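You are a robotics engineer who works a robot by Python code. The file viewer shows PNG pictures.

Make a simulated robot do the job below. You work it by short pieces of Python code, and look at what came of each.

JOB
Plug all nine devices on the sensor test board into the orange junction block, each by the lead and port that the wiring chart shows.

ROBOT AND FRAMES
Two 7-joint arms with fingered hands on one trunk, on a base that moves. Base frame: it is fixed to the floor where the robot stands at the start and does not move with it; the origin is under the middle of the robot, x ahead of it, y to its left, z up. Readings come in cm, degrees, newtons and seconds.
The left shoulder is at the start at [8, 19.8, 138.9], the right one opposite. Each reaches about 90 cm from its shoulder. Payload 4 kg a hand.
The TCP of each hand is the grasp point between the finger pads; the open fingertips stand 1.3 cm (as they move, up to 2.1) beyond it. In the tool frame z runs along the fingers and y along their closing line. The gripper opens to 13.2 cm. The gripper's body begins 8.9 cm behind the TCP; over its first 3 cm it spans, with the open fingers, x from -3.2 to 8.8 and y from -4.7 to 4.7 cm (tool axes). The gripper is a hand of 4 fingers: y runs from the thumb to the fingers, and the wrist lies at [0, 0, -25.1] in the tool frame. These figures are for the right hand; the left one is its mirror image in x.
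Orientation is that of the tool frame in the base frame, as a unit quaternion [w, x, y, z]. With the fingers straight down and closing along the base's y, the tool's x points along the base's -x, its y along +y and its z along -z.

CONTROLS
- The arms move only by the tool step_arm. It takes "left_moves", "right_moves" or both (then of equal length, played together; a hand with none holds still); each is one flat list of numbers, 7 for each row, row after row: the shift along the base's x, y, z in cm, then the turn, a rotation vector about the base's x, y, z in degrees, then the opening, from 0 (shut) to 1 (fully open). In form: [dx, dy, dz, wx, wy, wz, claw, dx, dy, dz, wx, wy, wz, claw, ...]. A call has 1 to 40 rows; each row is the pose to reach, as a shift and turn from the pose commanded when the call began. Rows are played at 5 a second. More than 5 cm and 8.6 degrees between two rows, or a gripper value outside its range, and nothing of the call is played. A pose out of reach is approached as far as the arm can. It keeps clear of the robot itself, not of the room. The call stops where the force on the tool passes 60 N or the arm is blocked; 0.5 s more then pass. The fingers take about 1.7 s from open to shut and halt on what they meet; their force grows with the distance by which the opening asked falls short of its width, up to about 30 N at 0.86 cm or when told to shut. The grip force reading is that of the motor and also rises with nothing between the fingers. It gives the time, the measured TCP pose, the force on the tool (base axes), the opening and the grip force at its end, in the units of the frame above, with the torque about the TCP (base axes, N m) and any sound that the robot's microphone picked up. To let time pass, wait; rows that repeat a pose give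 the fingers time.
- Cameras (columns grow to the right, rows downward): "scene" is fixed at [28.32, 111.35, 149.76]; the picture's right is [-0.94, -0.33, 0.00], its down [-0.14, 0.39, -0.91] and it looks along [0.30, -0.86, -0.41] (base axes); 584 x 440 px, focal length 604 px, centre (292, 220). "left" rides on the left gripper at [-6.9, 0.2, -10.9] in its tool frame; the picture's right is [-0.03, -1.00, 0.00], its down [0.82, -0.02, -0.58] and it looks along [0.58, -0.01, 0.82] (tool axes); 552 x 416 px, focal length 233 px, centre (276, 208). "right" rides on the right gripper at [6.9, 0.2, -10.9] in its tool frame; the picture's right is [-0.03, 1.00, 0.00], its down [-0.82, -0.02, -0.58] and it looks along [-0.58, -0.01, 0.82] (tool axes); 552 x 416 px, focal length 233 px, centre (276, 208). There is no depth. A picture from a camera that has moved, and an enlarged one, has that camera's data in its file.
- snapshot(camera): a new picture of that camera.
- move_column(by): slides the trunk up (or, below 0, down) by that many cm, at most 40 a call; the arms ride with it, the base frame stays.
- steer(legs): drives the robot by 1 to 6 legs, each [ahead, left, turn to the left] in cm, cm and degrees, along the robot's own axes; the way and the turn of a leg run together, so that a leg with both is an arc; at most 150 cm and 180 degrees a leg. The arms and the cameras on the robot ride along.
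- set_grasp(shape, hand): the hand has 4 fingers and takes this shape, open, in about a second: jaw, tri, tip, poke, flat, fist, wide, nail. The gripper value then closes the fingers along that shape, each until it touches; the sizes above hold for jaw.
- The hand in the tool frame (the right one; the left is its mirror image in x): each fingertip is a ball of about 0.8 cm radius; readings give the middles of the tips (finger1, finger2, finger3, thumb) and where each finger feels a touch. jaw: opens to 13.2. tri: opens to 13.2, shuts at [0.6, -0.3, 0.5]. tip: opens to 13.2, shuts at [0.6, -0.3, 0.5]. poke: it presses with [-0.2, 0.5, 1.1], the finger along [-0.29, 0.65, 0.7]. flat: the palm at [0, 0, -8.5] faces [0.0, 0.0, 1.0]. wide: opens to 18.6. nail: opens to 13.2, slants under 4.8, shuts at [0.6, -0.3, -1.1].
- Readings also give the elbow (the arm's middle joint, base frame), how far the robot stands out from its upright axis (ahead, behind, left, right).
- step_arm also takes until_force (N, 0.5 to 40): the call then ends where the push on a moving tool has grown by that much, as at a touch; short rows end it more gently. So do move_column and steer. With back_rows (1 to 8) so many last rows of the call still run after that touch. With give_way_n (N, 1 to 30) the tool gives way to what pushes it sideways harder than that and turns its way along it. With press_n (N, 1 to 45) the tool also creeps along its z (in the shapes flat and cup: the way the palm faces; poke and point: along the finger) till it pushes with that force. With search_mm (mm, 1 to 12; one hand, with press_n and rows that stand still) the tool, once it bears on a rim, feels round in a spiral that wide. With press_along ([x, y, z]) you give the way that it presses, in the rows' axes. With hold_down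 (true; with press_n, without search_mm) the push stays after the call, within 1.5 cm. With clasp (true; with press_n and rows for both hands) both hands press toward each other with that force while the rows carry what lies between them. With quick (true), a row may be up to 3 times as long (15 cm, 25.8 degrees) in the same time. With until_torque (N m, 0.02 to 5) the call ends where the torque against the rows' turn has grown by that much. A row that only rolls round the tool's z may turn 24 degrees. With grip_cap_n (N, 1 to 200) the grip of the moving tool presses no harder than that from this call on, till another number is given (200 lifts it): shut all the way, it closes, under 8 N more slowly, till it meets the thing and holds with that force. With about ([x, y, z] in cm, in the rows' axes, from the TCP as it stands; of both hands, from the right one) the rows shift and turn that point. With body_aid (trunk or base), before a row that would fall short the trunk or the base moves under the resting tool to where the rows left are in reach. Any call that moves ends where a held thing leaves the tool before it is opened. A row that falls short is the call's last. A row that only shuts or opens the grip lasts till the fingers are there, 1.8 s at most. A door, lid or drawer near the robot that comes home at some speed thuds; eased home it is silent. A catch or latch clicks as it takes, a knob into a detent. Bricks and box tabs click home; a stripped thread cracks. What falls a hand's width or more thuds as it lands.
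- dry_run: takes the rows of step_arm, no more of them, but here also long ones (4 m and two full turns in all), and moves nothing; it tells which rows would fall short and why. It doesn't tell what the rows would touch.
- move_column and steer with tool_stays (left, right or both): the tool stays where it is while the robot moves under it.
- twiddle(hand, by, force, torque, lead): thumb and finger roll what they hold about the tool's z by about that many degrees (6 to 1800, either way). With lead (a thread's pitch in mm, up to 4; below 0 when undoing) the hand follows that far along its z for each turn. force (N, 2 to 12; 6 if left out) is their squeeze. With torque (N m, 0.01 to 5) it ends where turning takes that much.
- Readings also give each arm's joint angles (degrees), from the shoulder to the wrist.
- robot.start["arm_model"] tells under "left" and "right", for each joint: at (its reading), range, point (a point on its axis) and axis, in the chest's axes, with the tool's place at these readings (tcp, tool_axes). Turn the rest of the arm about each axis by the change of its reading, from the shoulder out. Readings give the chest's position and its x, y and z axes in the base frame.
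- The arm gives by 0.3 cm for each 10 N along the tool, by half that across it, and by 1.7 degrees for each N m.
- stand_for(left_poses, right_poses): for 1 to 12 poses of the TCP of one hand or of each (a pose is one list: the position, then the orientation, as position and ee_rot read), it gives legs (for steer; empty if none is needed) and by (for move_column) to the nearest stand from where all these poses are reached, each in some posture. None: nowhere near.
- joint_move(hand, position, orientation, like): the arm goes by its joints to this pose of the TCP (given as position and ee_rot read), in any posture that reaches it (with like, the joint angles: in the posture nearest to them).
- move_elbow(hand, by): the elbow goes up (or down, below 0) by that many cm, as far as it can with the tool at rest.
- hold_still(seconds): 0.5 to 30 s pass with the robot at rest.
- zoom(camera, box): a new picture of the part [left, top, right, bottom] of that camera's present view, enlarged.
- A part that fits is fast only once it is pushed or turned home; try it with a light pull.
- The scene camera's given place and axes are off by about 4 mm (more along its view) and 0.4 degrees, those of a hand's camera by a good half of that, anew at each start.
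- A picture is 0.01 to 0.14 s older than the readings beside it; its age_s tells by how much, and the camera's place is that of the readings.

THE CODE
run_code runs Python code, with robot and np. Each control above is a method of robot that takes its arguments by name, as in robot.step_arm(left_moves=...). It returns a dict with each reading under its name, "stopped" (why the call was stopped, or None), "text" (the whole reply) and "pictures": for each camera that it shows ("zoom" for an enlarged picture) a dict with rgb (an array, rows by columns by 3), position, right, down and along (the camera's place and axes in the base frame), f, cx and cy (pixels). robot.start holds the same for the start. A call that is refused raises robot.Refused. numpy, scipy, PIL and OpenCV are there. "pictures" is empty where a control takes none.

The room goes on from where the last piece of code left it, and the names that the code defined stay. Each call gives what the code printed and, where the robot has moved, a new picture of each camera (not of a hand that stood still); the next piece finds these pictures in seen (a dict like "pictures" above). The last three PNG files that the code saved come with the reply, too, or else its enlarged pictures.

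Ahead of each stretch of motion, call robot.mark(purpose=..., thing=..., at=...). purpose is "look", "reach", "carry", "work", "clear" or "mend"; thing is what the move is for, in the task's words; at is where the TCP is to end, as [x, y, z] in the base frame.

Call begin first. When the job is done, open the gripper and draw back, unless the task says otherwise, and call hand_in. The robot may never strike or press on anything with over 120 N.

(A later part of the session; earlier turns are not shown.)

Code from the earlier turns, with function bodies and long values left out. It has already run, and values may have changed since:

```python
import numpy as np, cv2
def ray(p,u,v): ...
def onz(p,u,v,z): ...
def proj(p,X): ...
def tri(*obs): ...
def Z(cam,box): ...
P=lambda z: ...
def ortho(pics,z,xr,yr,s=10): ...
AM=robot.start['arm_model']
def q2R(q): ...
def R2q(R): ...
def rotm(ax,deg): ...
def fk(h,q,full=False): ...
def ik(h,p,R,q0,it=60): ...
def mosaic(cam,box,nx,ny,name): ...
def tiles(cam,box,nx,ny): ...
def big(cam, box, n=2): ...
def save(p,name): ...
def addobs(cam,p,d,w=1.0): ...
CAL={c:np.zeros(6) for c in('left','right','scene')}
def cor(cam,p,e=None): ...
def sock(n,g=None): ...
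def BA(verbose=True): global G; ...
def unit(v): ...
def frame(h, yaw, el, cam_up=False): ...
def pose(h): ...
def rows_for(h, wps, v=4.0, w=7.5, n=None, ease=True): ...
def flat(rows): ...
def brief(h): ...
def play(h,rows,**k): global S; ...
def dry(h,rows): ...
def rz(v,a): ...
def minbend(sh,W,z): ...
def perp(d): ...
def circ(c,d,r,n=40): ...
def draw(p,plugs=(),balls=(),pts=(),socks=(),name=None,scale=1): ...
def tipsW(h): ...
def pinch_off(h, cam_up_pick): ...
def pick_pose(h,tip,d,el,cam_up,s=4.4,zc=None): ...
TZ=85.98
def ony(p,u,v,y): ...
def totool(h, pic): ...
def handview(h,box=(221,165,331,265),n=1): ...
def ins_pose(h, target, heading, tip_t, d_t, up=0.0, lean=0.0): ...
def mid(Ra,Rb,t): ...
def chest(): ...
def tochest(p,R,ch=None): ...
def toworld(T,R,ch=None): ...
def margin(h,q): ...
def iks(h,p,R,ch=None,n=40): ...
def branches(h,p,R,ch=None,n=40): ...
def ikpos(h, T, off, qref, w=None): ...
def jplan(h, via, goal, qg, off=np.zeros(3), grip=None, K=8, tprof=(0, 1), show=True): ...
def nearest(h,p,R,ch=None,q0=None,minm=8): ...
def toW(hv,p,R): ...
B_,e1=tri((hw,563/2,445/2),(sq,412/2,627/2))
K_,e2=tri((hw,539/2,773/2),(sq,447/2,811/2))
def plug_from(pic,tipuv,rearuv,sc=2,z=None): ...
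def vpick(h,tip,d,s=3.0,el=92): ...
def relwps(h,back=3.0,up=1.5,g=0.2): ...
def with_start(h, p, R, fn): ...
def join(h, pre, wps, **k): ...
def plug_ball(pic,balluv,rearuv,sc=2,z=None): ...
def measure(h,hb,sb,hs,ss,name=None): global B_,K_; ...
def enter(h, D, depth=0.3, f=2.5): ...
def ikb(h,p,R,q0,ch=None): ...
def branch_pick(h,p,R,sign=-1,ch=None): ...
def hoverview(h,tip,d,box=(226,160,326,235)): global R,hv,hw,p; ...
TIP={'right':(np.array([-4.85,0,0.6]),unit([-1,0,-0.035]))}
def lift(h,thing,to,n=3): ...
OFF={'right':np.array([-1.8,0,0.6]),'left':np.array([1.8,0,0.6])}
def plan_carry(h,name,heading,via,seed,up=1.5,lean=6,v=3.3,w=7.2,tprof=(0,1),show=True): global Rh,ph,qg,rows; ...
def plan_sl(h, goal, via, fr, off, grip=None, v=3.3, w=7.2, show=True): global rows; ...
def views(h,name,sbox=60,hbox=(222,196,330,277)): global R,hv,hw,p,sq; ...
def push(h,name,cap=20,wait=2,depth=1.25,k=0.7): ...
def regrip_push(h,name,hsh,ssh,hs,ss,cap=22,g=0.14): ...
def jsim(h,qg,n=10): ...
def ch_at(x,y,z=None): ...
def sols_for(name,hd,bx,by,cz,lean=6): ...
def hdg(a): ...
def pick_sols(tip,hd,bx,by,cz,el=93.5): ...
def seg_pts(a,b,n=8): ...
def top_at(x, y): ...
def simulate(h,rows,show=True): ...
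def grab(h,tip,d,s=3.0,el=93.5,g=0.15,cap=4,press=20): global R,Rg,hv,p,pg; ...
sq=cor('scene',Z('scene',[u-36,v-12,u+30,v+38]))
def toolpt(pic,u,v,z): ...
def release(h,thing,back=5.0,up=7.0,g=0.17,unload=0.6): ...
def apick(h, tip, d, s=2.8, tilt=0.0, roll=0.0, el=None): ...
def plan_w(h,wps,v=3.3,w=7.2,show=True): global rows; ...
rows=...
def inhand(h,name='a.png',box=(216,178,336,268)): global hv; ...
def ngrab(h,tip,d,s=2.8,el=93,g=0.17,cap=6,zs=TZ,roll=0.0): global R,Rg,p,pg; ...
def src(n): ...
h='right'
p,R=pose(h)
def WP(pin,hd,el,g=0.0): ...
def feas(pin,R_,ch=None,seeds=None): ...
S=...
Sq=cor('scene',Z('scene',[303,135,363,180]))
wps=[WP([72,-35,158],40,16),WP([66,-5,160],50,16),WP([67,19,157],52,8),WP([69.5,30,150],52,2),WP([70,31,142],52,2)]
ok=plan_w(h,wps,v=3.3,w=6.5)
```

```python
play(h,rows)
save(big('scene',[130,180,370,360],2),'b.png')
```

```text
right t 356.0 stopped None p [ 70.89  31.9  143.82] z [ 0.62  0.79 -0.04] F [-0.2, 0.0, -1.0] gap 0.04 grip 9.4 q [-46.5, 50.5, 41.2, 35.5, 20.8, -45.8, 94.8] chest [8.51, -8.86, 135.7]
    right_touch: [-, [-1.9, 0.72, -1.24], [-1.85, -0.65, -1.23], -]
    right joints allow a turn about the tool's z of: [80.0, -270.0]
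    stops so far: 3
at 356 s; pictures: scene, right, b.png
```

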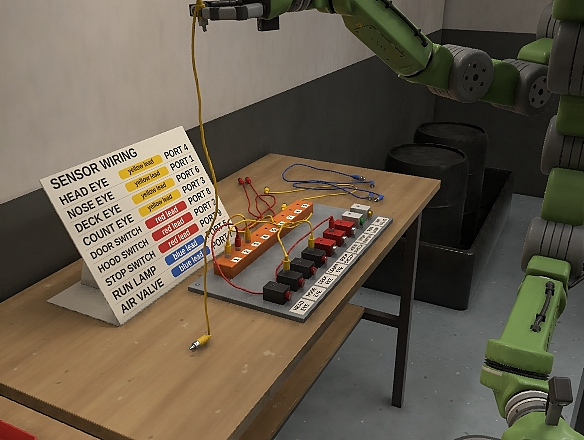

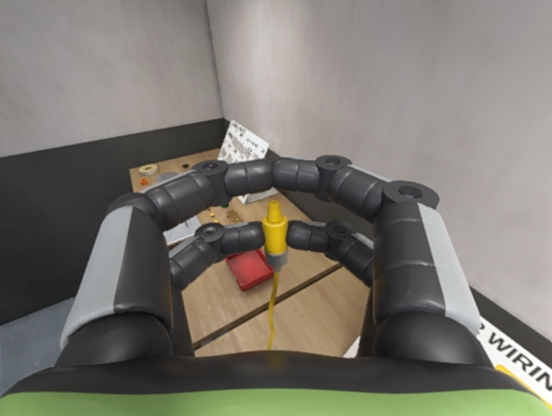

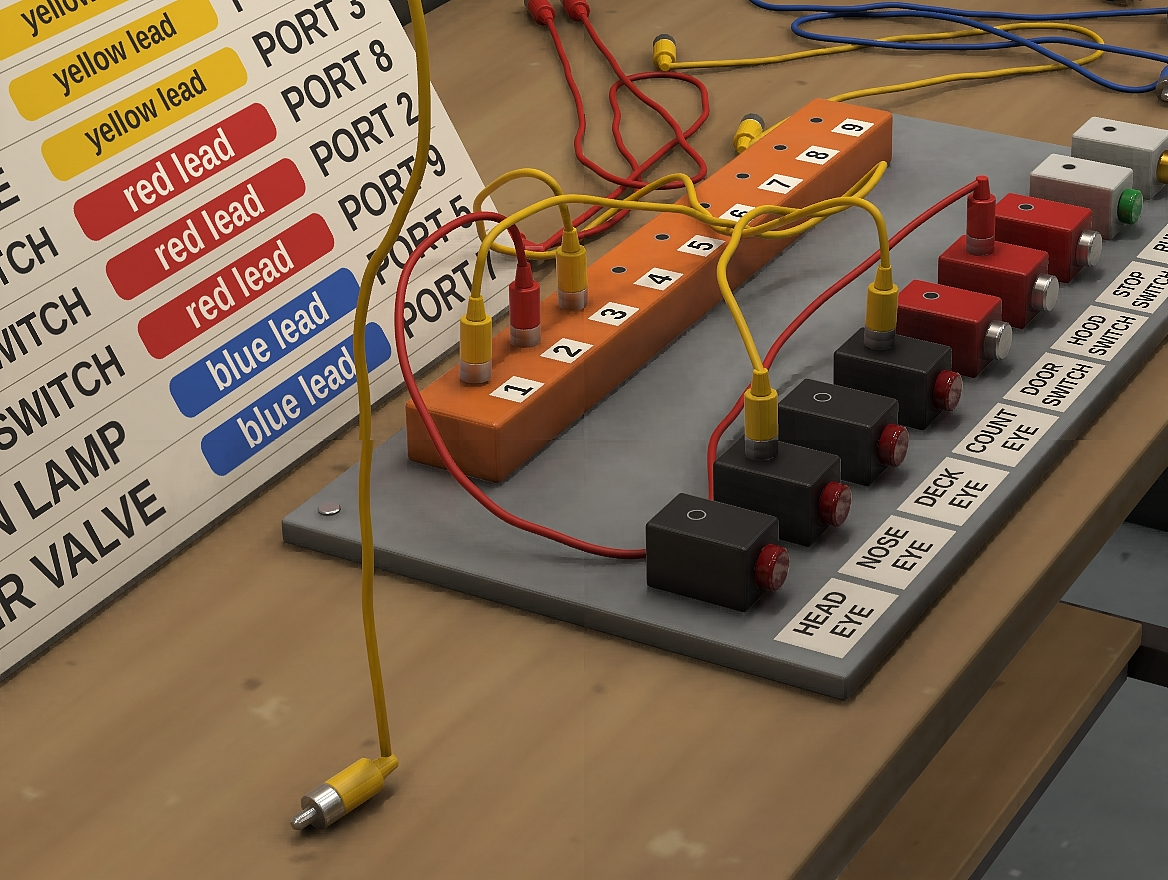

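```python
inhand(h,'a.png')
goal=ins_pose(h,sock(4),52,*TIP[h],up=1.8,lean=9.5); print(goal[0],goal[1][:,2])
wps=[WP([71.5,22,128],52,4),WP([74,8,113],52,6),WP([76.8,-3,102.5],52,6),(goal[0],goal[1],0.0)]
ok=plan_w(h,wps,v=3.3,w=6.5); print(ok)
```

```text
[78.71 -3.75 96.48] [ 0.61  0.78 -0.11]
3 [ 71.4  28.3 137.5] wrist [ 56.   9. 139.] elb [ 36. -10. 124.] [-43  38  45  43  26 -46  90] 
6 [ 72.3  22.7 129.4] wrist [ 57.   3. 131.] elb [ 35. -14. 118.] [-38  23  47  52  35 -45  82] 
9 [ 73.4  16.2 122. ] wrist [ 58.  -3. 124.] elb [ 33. -18. 114.] [-31  13  45  59  47 -44  70] 
12 [ 74.7   9.3 114.9] wrist [ 59. -10. 118.] elb [ 32. -22. 110.] [-23   8  39  64  62 -45  55] 
15 [ 76.5   1.4 108.5] wrist [ 61. -18. 111.] elb [ 31. -25. 108.] [-13   8  31  64  80 -50  38] 
18 [ 78.2  -3.1 100.6] wrist [ 63. -23. 103.] elb [ 33. -27. 107.] [ -7  15  18  56  97 -53  19] 
20 [78.7 -3.7 96.5] wrist [ 63. -23.  99.] elb [ 34. -27. 108.] [ -6  21  11  49 105 -53   8]  low-0.1
20 rows every row is in reach
True
at 357 s; pictures: scene, a.png
```

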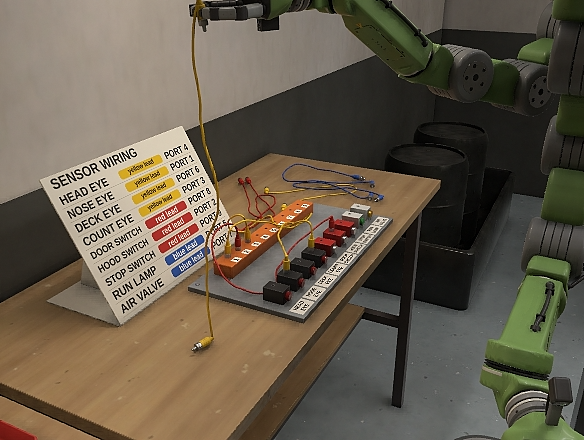

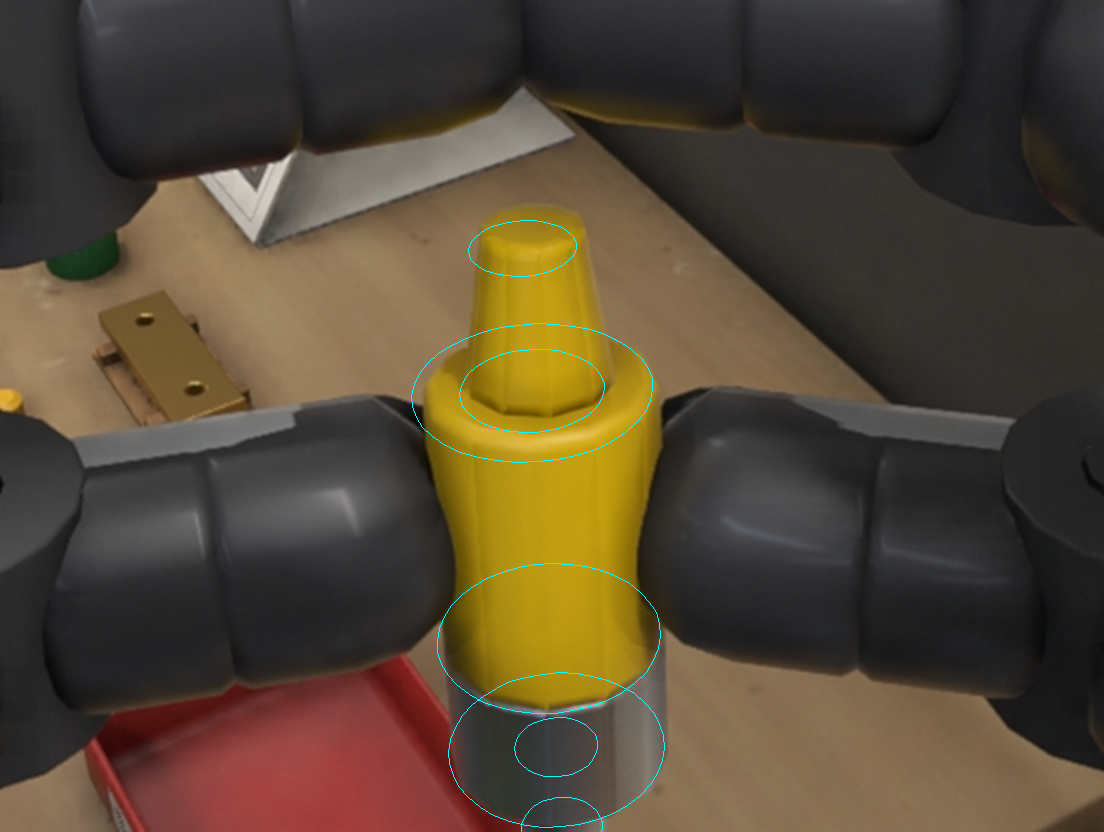

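```python
play(h,rows)
views(h,4,hbox=(218,205,334,292))
save(big('scene',[215,165,405,308],2),'c.png')
```

```text
right t 361.5 stopped None p [78.3  -3.89 96.39] z [ 0.62  0.78 -0.11] F [0.2, -1.0, -0.4] gap 0.04 grip 9.5 q [-6.7, 18.5, 12.7, 50.0, 104.3, -52.5, 8.8] chest [8.63, -9.08, 135.74]
    right_touch: [-, [-1.86, 0.71, -1.19], [-1.76, -0.73, -1.2], -]
    right joints allow a turn about the tool's z of: [180.0, -180.0]
    stops so far: 3
at 361 s; pictures: scene, right, a.png, b.png, c.png
```

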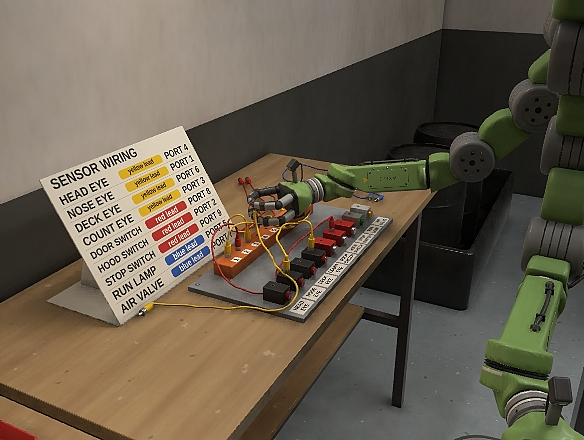

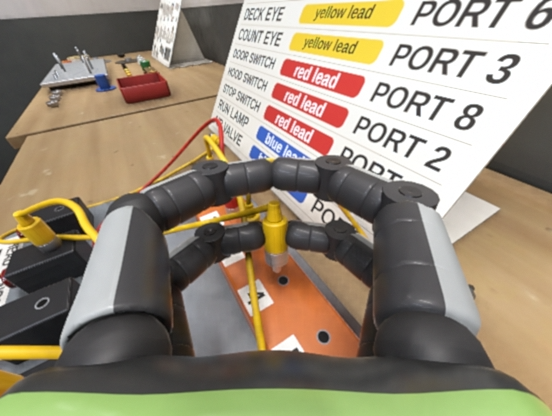

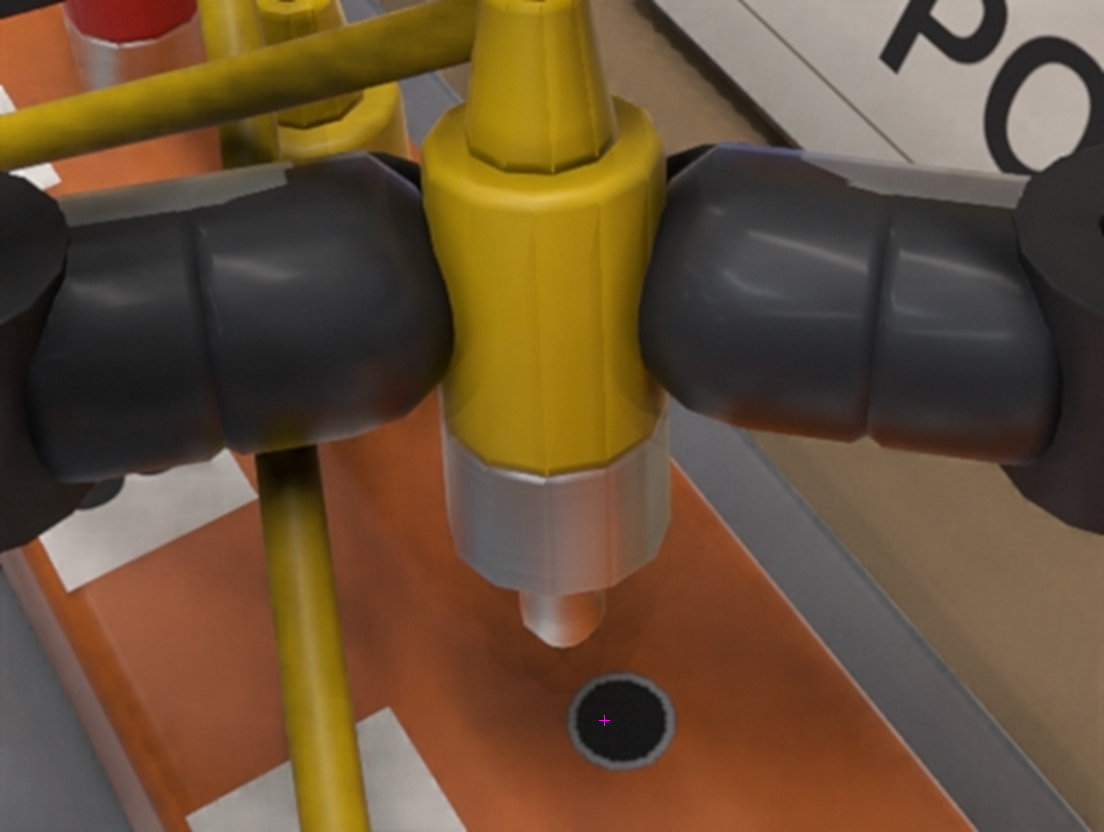

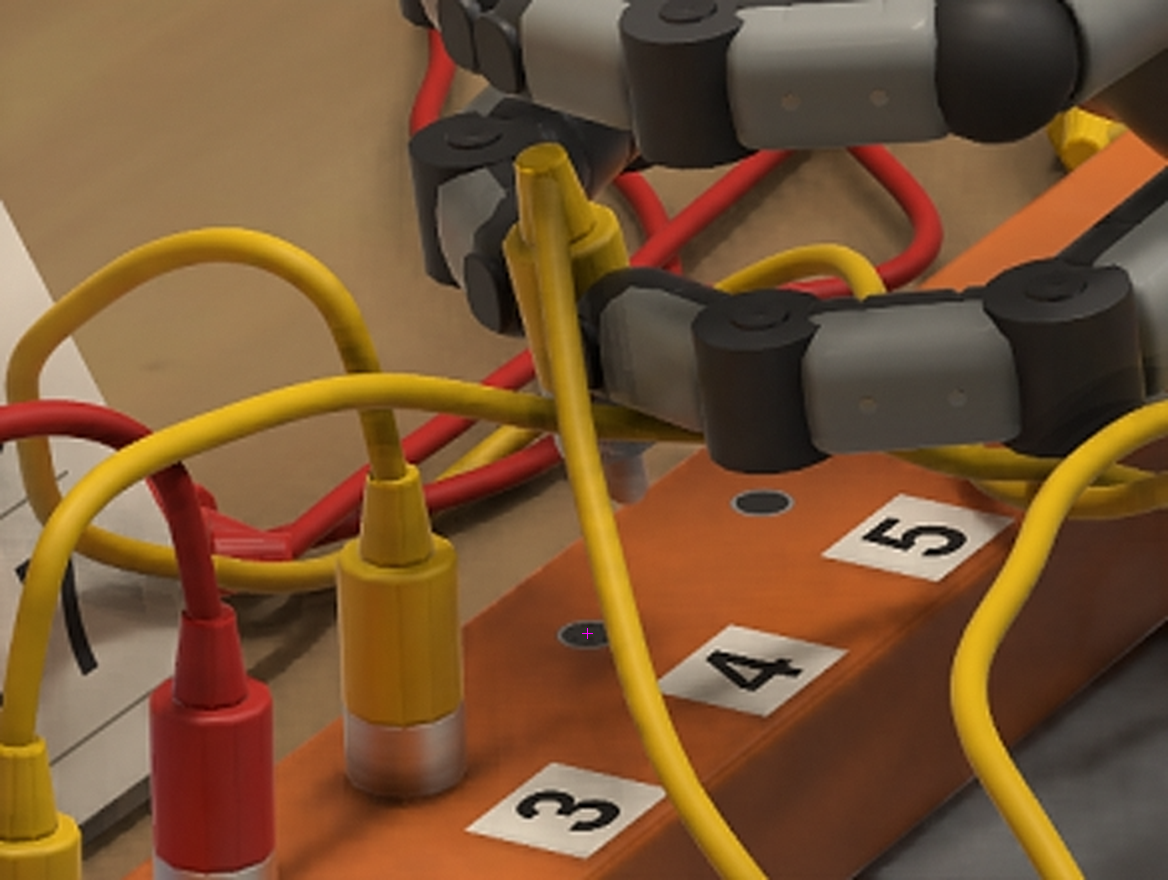

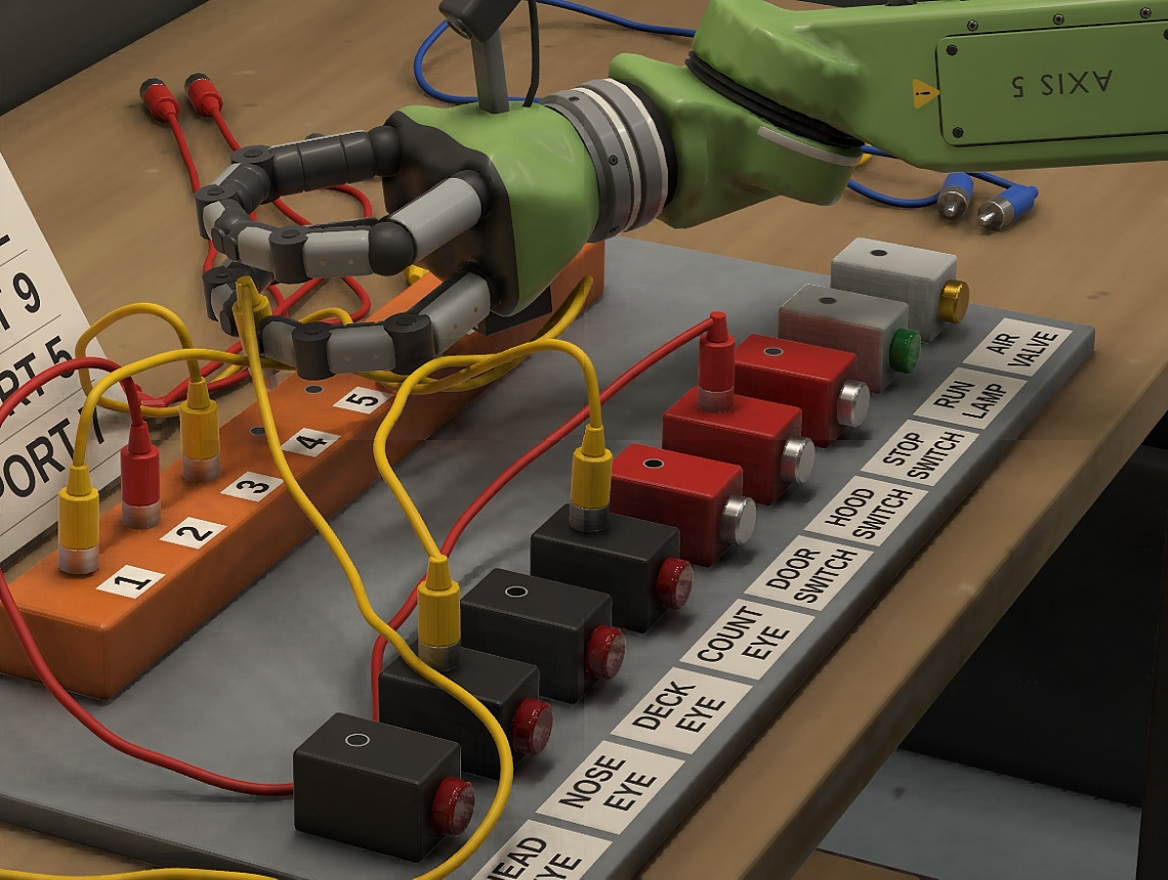

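```python
D=measure(h,(563,604),(629,483),(621,721),(587,635))
hv2=totool(h,Z(h,[216,178,336,268])); hw2=toW(hv2,p,R); draw(hw2,name='a.png',scale=2)
rear,e=tri((hw2,530/2,232/2),(sq,541/2,157/2)); d_=unit(B_-rear); print(rear,e,np.linalg.norm(B_-rear),d_,'tool',R.T@d_)
print(S['text'][:0], R[:,2])
```

```text
ball [77.08 -5.25 92.2 ] [0.05, 0.05] tool [-4.36 -0.   -1.38] socket [77.6  -5.15 90.18] [0.03, 0.03] diff [ 0.52  0.1  -2.02]
[77.73 -4.46 96.56] [0.03, 0.03] 4.4853779538015806 [-0.15 -0.18 -0.97] tool [-0.99  0.02 -0.13]
 [ 0.62  0.78 -0.11]
at 361 s; pictures: a.png
```

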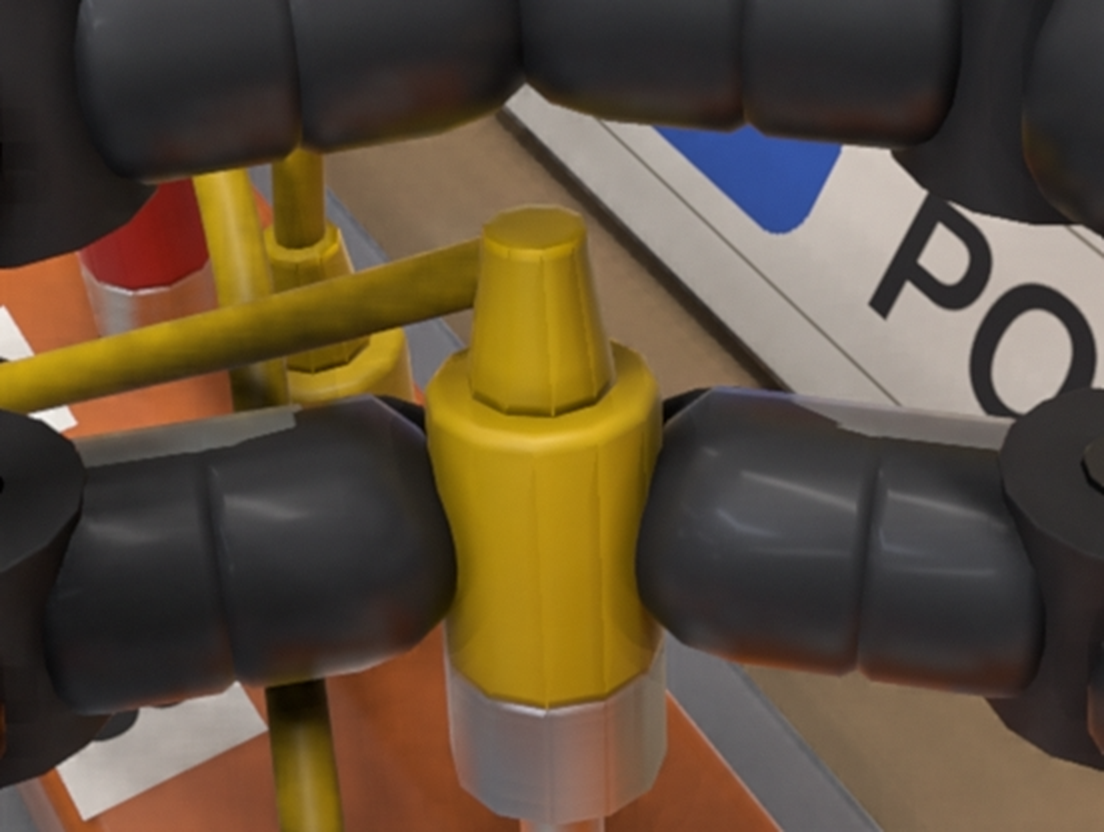

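```python
def enter2(h,D,B_,depth=0.35,f=3.0,k=0.8,cap=6):
    # set the pin in the mouth, then bring the pinch over it so that the plug stands upright
    p,R=pose(h); o=B_-(p+R@(OFF[h]+[0,0,-0.05])); o[2]=0; o=o*k; print('straighten by',o)
    dz=D[2]+0.27-depth
    rows=[[D[0]*.7,D[1]*.7,min(0,dz+0.9)*0.4],[D[0],D[1],min(0,dz+0.8)]]+[[D[0],D[1],min(0,dz+z)] for z in (0.5,0.3,0.15,0)]
    rows+=[[D[0]+o[0]*a,D[1]+o[1]*a,dz-0.2*a] for a in (0.33,0.66,1.0)]
    play(h,[r_+[0,0,0,0] for r_ in rows],until_force=f,grip_cap_n=cap)
robot.mark(purpose='work',thing='push the yellow plug into port 4',at=list(map(float,pose(h)[0]+D+[0,0,-0.8])))
enter2(h,D,B_)
views(h,4,hbox=(218,205,334,292))
```

```text
straighten by [-0.29 -0.28  0.  ]
right t 363.9 stopped stopped in row 9 (right hand): the force on the tool changed by as much as was asked; the commanded pose now lies on the row's line, as far along as the tool got p [78.76 -3.64 94.38] z [ 0.62  0.78 -0.11] F [0.7, 0.1, 1.1] gap 0.03 grip 5.9 q [-6.8, 23.2, 8.1, 45.0, 109.0, -52.6, 2.1] chest [8.62, -9.08, 135.74]
    right_touch: [-, [-1.91, 0.65, -1.17], [-1.83, -0.67, -1.25], -]
    right joints allow a turn about the tool's z of: [180.0, -170.0]
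    stops so far: 3
    stopped in row 9 (right hand): the force on the tool changed by as much as was asked; the commanded pose now lies on the row's line, as far along as the tool got
at 364 s; pictures: scene, right, a.png, b.png
```

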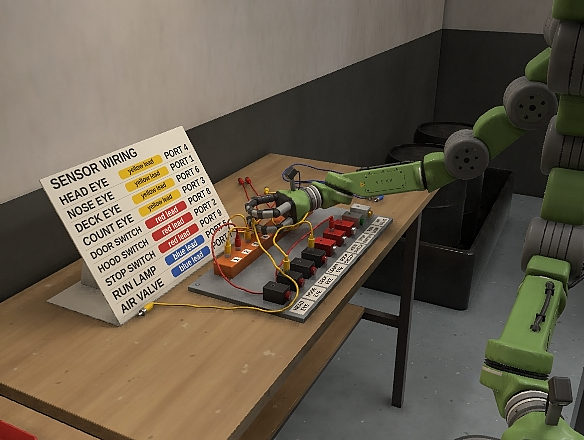

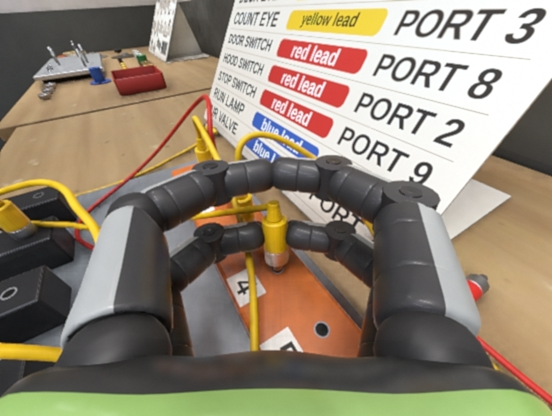

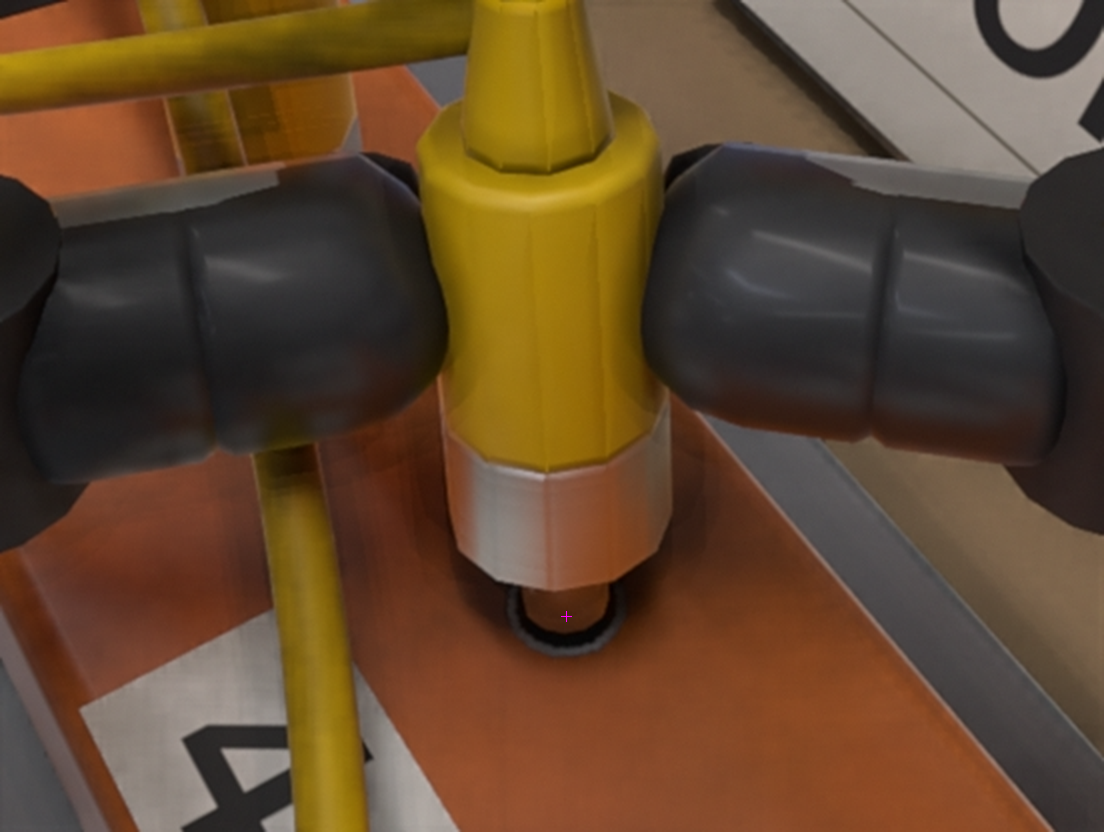

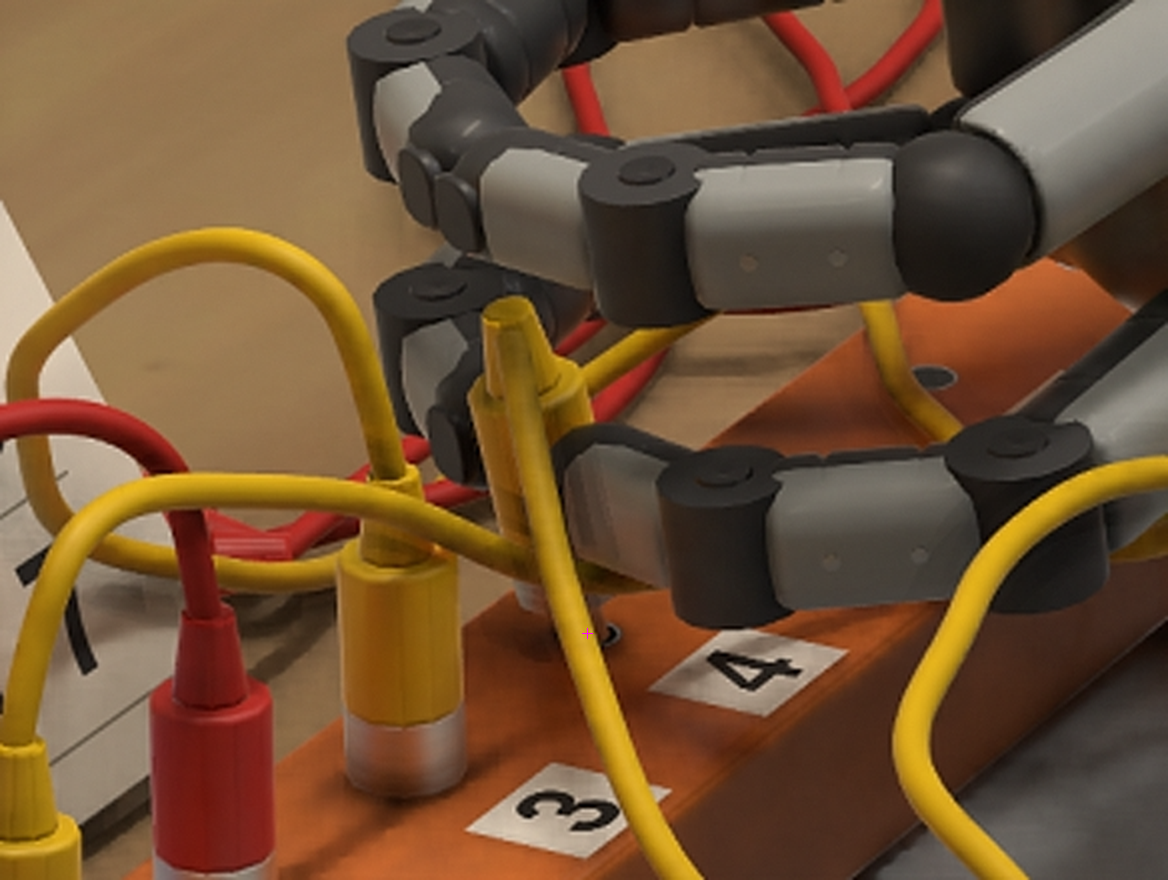

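```python
p0,R0=pose(h); c_=K_-(p0+R0@(OFF[h]+[0,0,-0.05])); c_[2]=0; print(c_)
c_=c_*0.85
play(h,[[c_[0]*a,c_[1]*a,-0.12*a,0,0,0,0] for a in (0.35,0.7,1.0)])
if np.linalg.norm(S[h+'_ft_force'])<6:
    print(push(h,4,depth=1.3,k=0.3))
views(h,4,hbox=(218,205,334,292))
```

```text
[-0.3  -0.49  0.  ]
right t 364.9 stopped None p [78.61 -4.05 94.3 ] z [ 0.61  0.78 -0.11] F [0.0, 1.2, 3.1] gap 0.03 grip 5.6 q [-6.3, 22.7, 8.3, 45.4, 109.0, -53.1, 2.4] chest [8.62, -8.99, 135.72]
    right_touch: [-, [-1.78, 0.7, -1.16], [-1.87, -0.68, -1.22], -]
    right joints allow a turn about the tool's z of: [180.0, -170.0]
    stops so far: 3
centre by [-0.09 -0.04  0.  ]
right t 367.0 stopped None p [78.63 -3.98 93.43] z [ 0.62  0.78 -0.11] F [-1.2, 0.7, 11.0] gap 0.03 grip 20.1 q [-6.3, 24.9, 6.0, 43.0, 111.6, -53.5, -1.1] chest [8.3, -8.99, 135.84]
    right_touch: [-, [-1.78, 0.63, -1.36], [-1.82, -0.79, -1.32], -]
    right joints allow a turn about the tool's z of: [190.0, -170.0]
    heard: snap
    stops so far: 3
moved [ 0.02  0.07 -0.87] [[1.8, 0.42, -1.05], [-1.71, 1.11, -1.3], [-1.8, -1.17, -1.31], [1.91, -0.49, -1.03]]
True
at 367 s; pictures: scene, right, a.png, b.png
```

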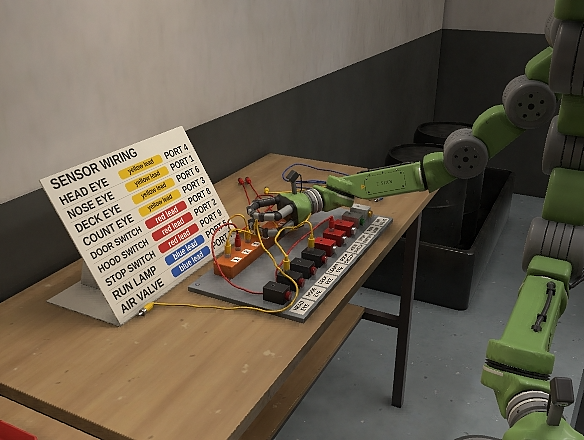

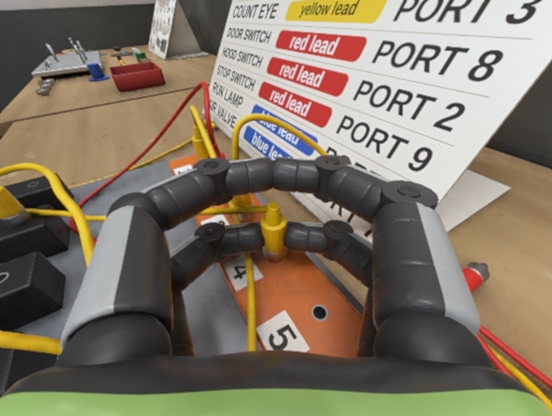

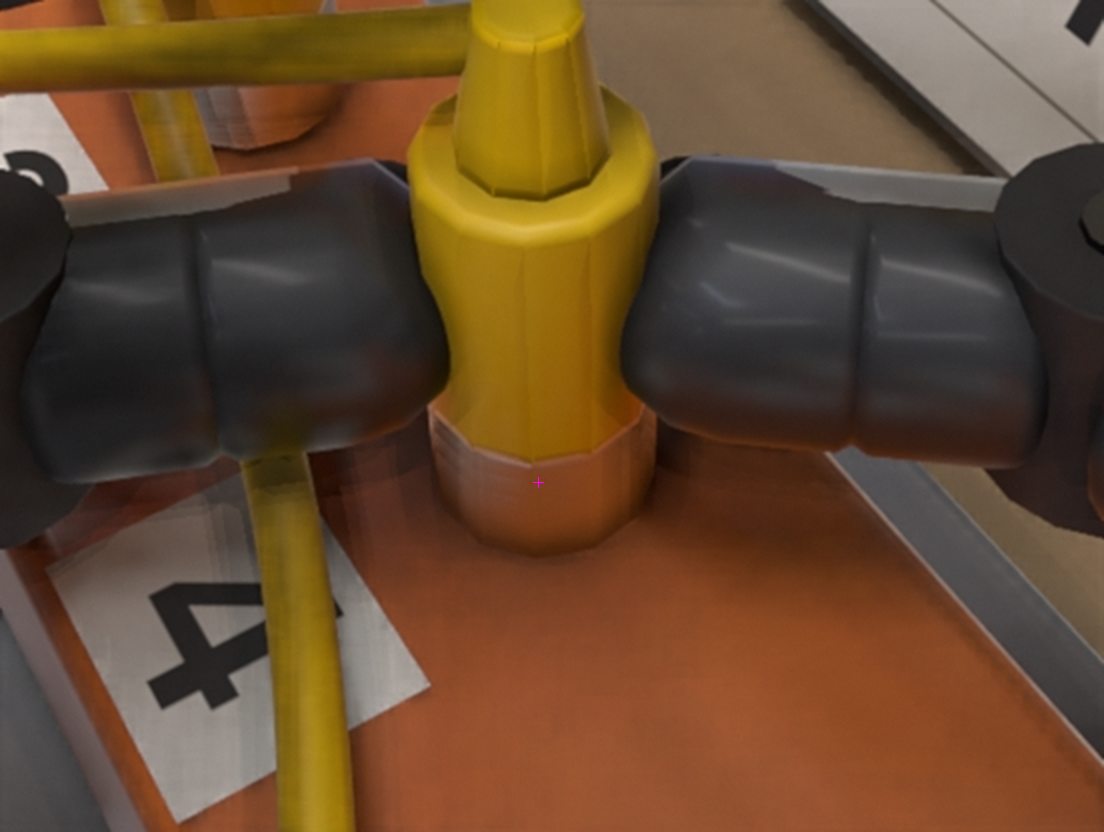

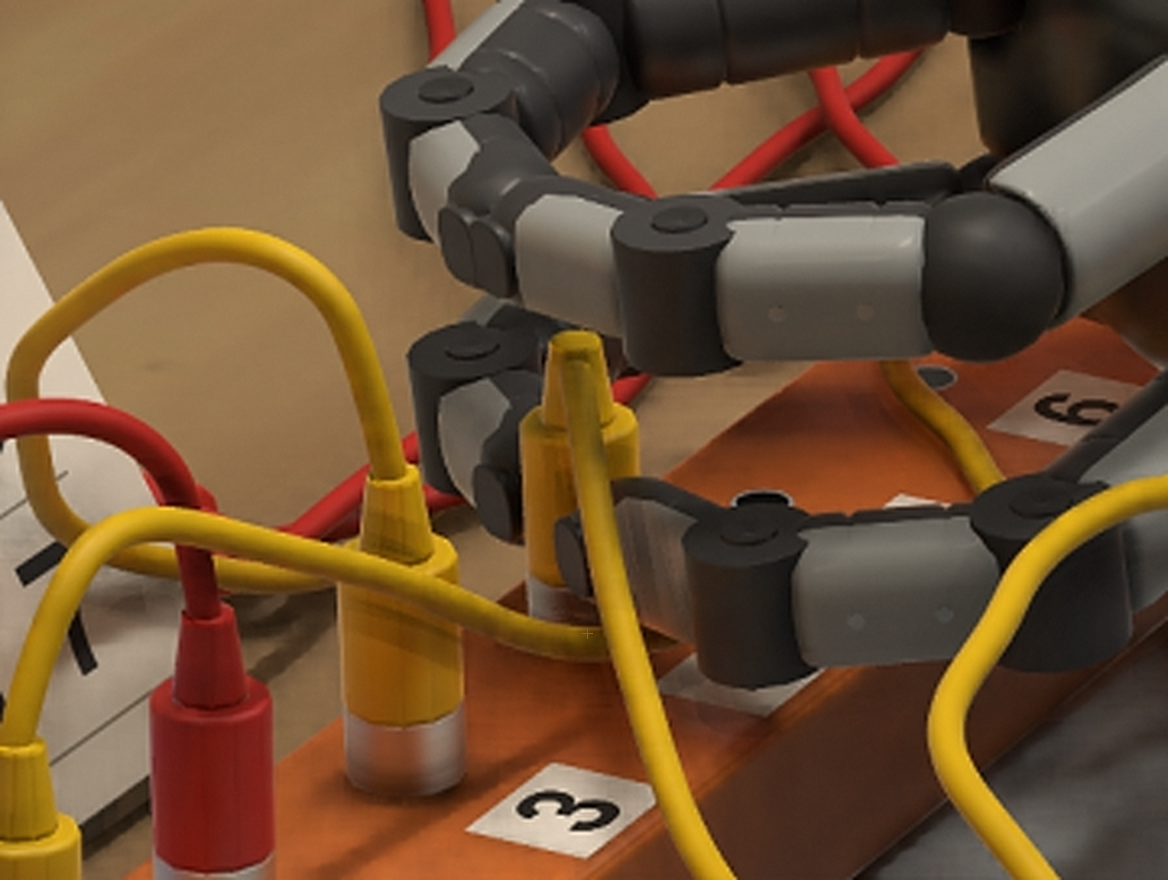

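```python
release(h,'yellow plug in port 4',back=4.5,up=9.0,unload=0.7)
B=cor('scene',big('scene',[105,270,185,330],2)); save(B,'a.png')
B2=cor('scene',big('scene',[90,200,330,380],2)); save(B2,'b.png')
ortho([B2],TZ+0.3,(55,100),(-10,45),s=16).save('c.png')
```

```text
right t 368.9 stopped None p [ 75.72  -7.68 102.67] z [ 0.61  0.78 -0.11] F [-0.7, 0.1, 0.5] gap 2.22 grip 0.1 q [-2.0, 5.3, 25.1, 64.8, 93.9, -59.8, 29.3] chest [8.55, -8.95, 135.78]
    right joints allow a turn about the tool's z of: [170.0, -200.0]
    stops so far: 3
at 370 s; pictures: scene, right, a.png, b.png, c.png
```

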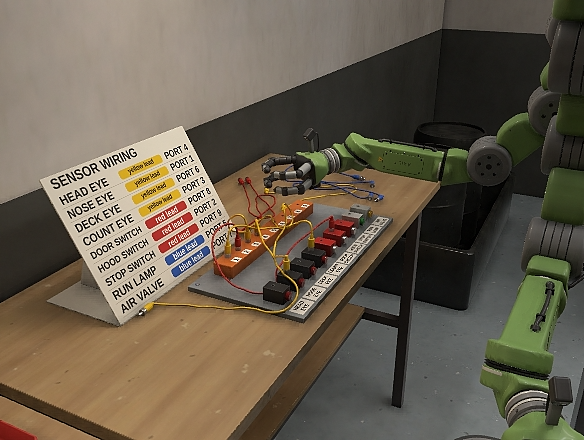

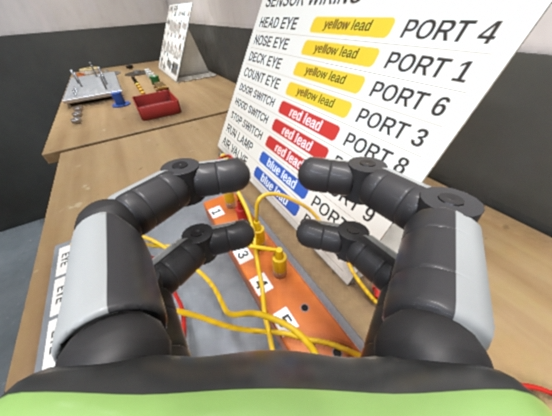

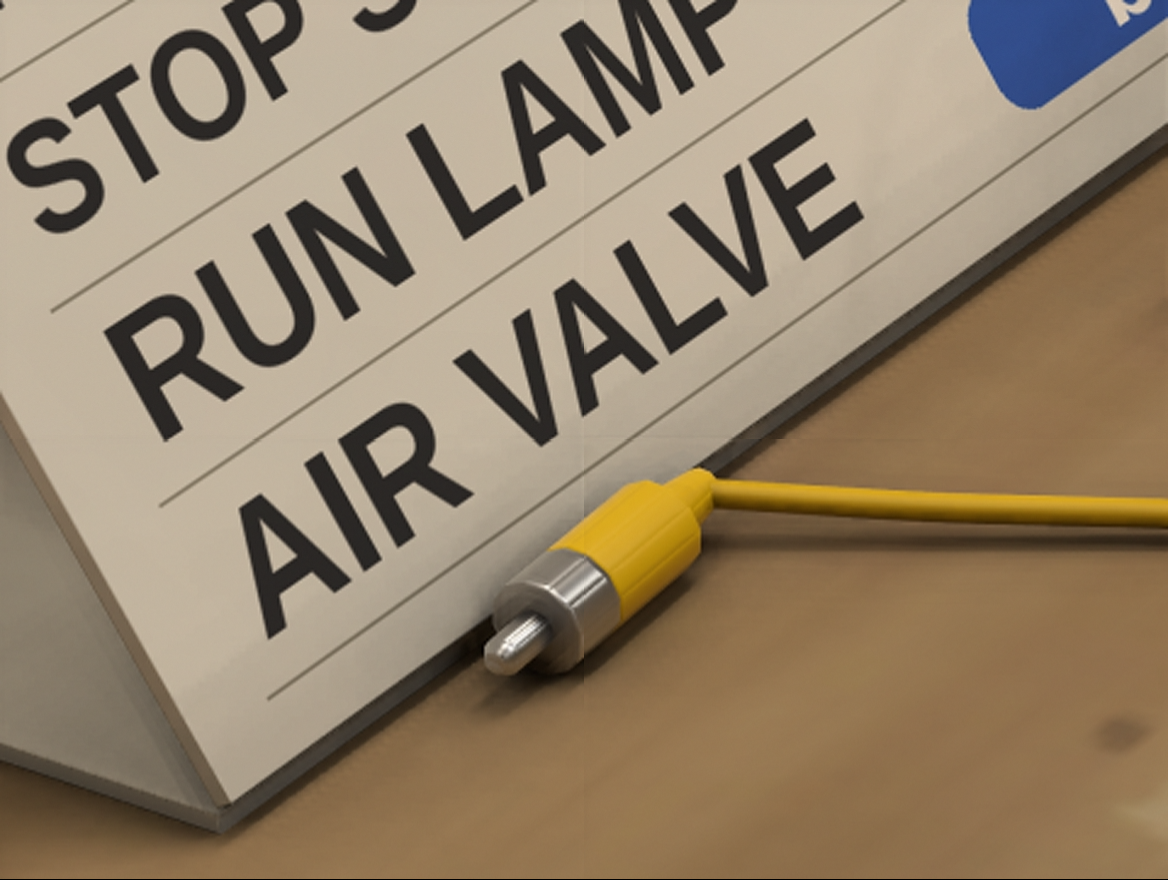

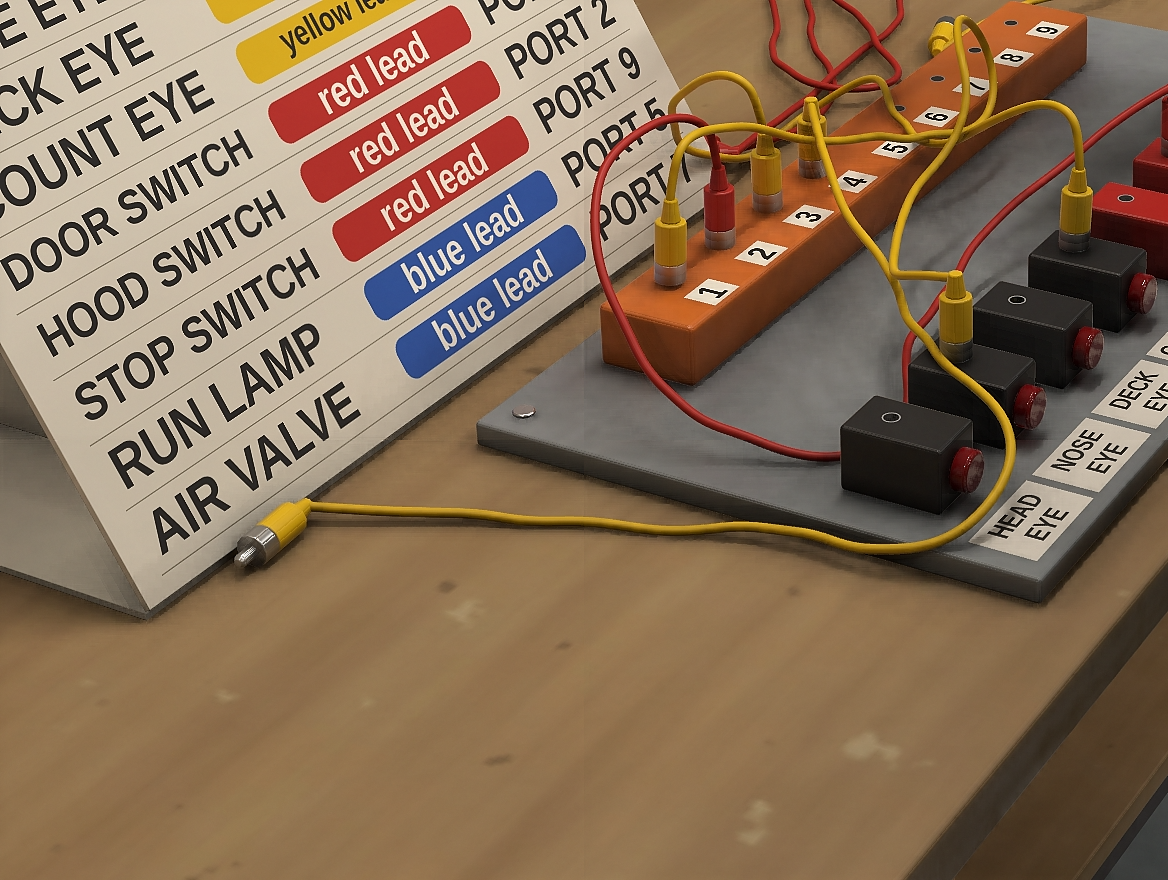

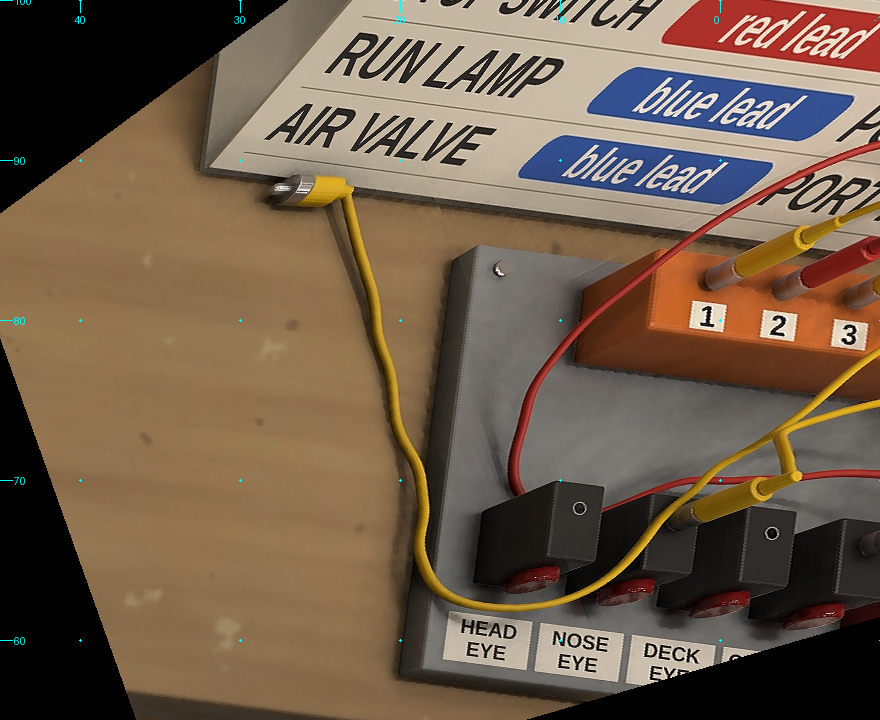

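```python
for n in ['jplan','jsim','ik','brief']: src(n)
print([np.round(r_) for r_ in np.array(AM['left']['range'])], S['left_joint angles'], pose('left'))
for uv in ((715,492),(900,503),(1160,512)):
    print([np.round(onz(B,*uv,z),2) for z in (86.7,87.2)])
print('chart foot',onz(B,222,832,TZ),onz(B,1165,150,TZ),'board corner',onz(B2,478,422,87.2),onz(B2,1040,582,87.2))
```

```text
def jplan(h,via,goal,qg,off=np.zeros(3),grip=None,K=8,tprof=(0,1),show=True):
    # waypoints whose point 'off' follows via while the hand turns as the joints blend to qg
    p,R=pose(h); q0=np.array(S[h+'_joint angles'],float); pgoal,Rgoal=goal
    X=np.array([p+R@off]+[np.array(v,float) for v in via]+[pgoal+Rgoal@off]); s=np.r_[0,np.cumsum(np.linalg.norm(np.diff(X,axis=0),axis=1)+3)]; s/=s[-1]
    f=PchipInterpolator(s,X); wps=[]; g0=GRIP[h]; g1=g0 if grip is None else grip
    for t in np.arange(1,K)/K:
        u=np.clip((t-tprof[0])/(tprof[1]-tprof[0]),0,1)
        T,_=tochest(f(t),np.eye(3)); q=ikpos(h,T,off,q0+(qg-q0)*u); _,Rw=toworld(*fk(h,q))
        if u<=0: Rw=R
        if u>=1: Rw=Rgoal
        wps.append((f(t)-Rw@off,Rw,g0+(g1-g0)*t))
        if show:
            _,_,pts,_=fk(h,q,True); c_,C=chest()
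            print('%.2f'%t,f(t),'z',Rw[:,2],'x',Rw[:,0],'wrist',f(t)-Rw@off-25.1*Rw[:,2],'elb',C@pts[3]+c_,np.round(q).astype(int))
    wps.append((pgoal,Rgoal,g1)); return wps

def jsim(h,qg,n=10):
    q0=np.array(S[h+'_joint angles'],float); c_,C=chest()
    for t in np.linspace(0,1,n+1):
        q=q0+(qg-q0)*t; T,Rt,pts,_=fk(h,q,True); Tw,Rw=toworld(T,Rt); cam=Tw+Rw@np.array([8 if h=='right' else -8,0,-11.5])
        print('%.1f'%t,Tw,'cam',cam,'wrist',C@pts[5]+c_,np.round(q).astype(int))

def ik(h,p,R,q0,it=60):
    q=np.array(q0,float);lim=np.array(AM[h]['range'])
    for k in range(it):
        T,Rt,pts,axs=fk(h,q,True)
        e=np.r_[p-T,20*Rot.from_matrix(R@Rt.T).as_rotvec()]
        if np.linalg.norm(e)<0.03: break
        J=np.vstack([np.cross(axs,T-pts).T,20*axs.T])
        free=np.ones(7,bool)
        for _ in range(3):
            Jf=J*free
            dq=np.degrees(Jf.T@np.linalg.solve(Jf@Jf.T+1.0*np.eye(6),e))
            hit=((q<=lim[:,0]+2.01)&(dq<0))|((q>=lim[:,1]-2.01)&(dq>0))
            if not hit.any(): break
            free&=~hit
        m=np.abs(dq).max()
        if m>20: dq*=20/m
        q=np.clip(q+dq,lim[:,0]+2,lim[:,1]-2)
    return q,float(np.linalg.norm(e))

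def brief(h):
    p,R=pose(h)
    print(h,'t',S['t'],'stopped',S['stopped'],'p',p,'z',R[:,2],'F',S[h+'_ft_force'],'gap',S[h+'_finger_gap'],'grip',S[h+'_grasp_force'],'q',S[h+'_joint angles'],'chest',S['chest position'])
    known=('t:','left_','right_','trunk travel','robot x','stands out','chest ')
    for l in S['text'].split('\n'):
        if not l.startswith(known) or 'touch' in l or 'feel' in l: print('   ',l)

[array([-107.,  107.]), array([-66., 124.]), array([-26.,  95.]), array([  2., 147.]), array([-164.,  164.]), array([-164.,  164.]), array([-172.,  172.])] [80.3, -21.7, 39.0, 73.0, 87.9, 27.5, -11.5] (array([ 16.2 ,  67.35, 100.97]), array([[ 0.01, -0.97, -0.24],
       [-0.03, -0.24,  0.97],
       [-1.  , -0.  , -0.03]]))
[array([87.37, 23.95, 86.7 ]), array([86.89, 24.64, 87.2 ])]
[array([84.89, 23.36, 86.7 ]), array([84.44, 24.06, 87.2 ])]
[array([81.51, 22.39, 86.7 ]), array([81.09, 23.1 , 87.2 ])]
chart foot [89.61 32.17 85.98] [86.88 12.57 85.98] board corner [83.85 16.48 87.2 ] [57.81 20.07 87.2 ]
at 370 s; pictures: none, as the robot has not moved
```

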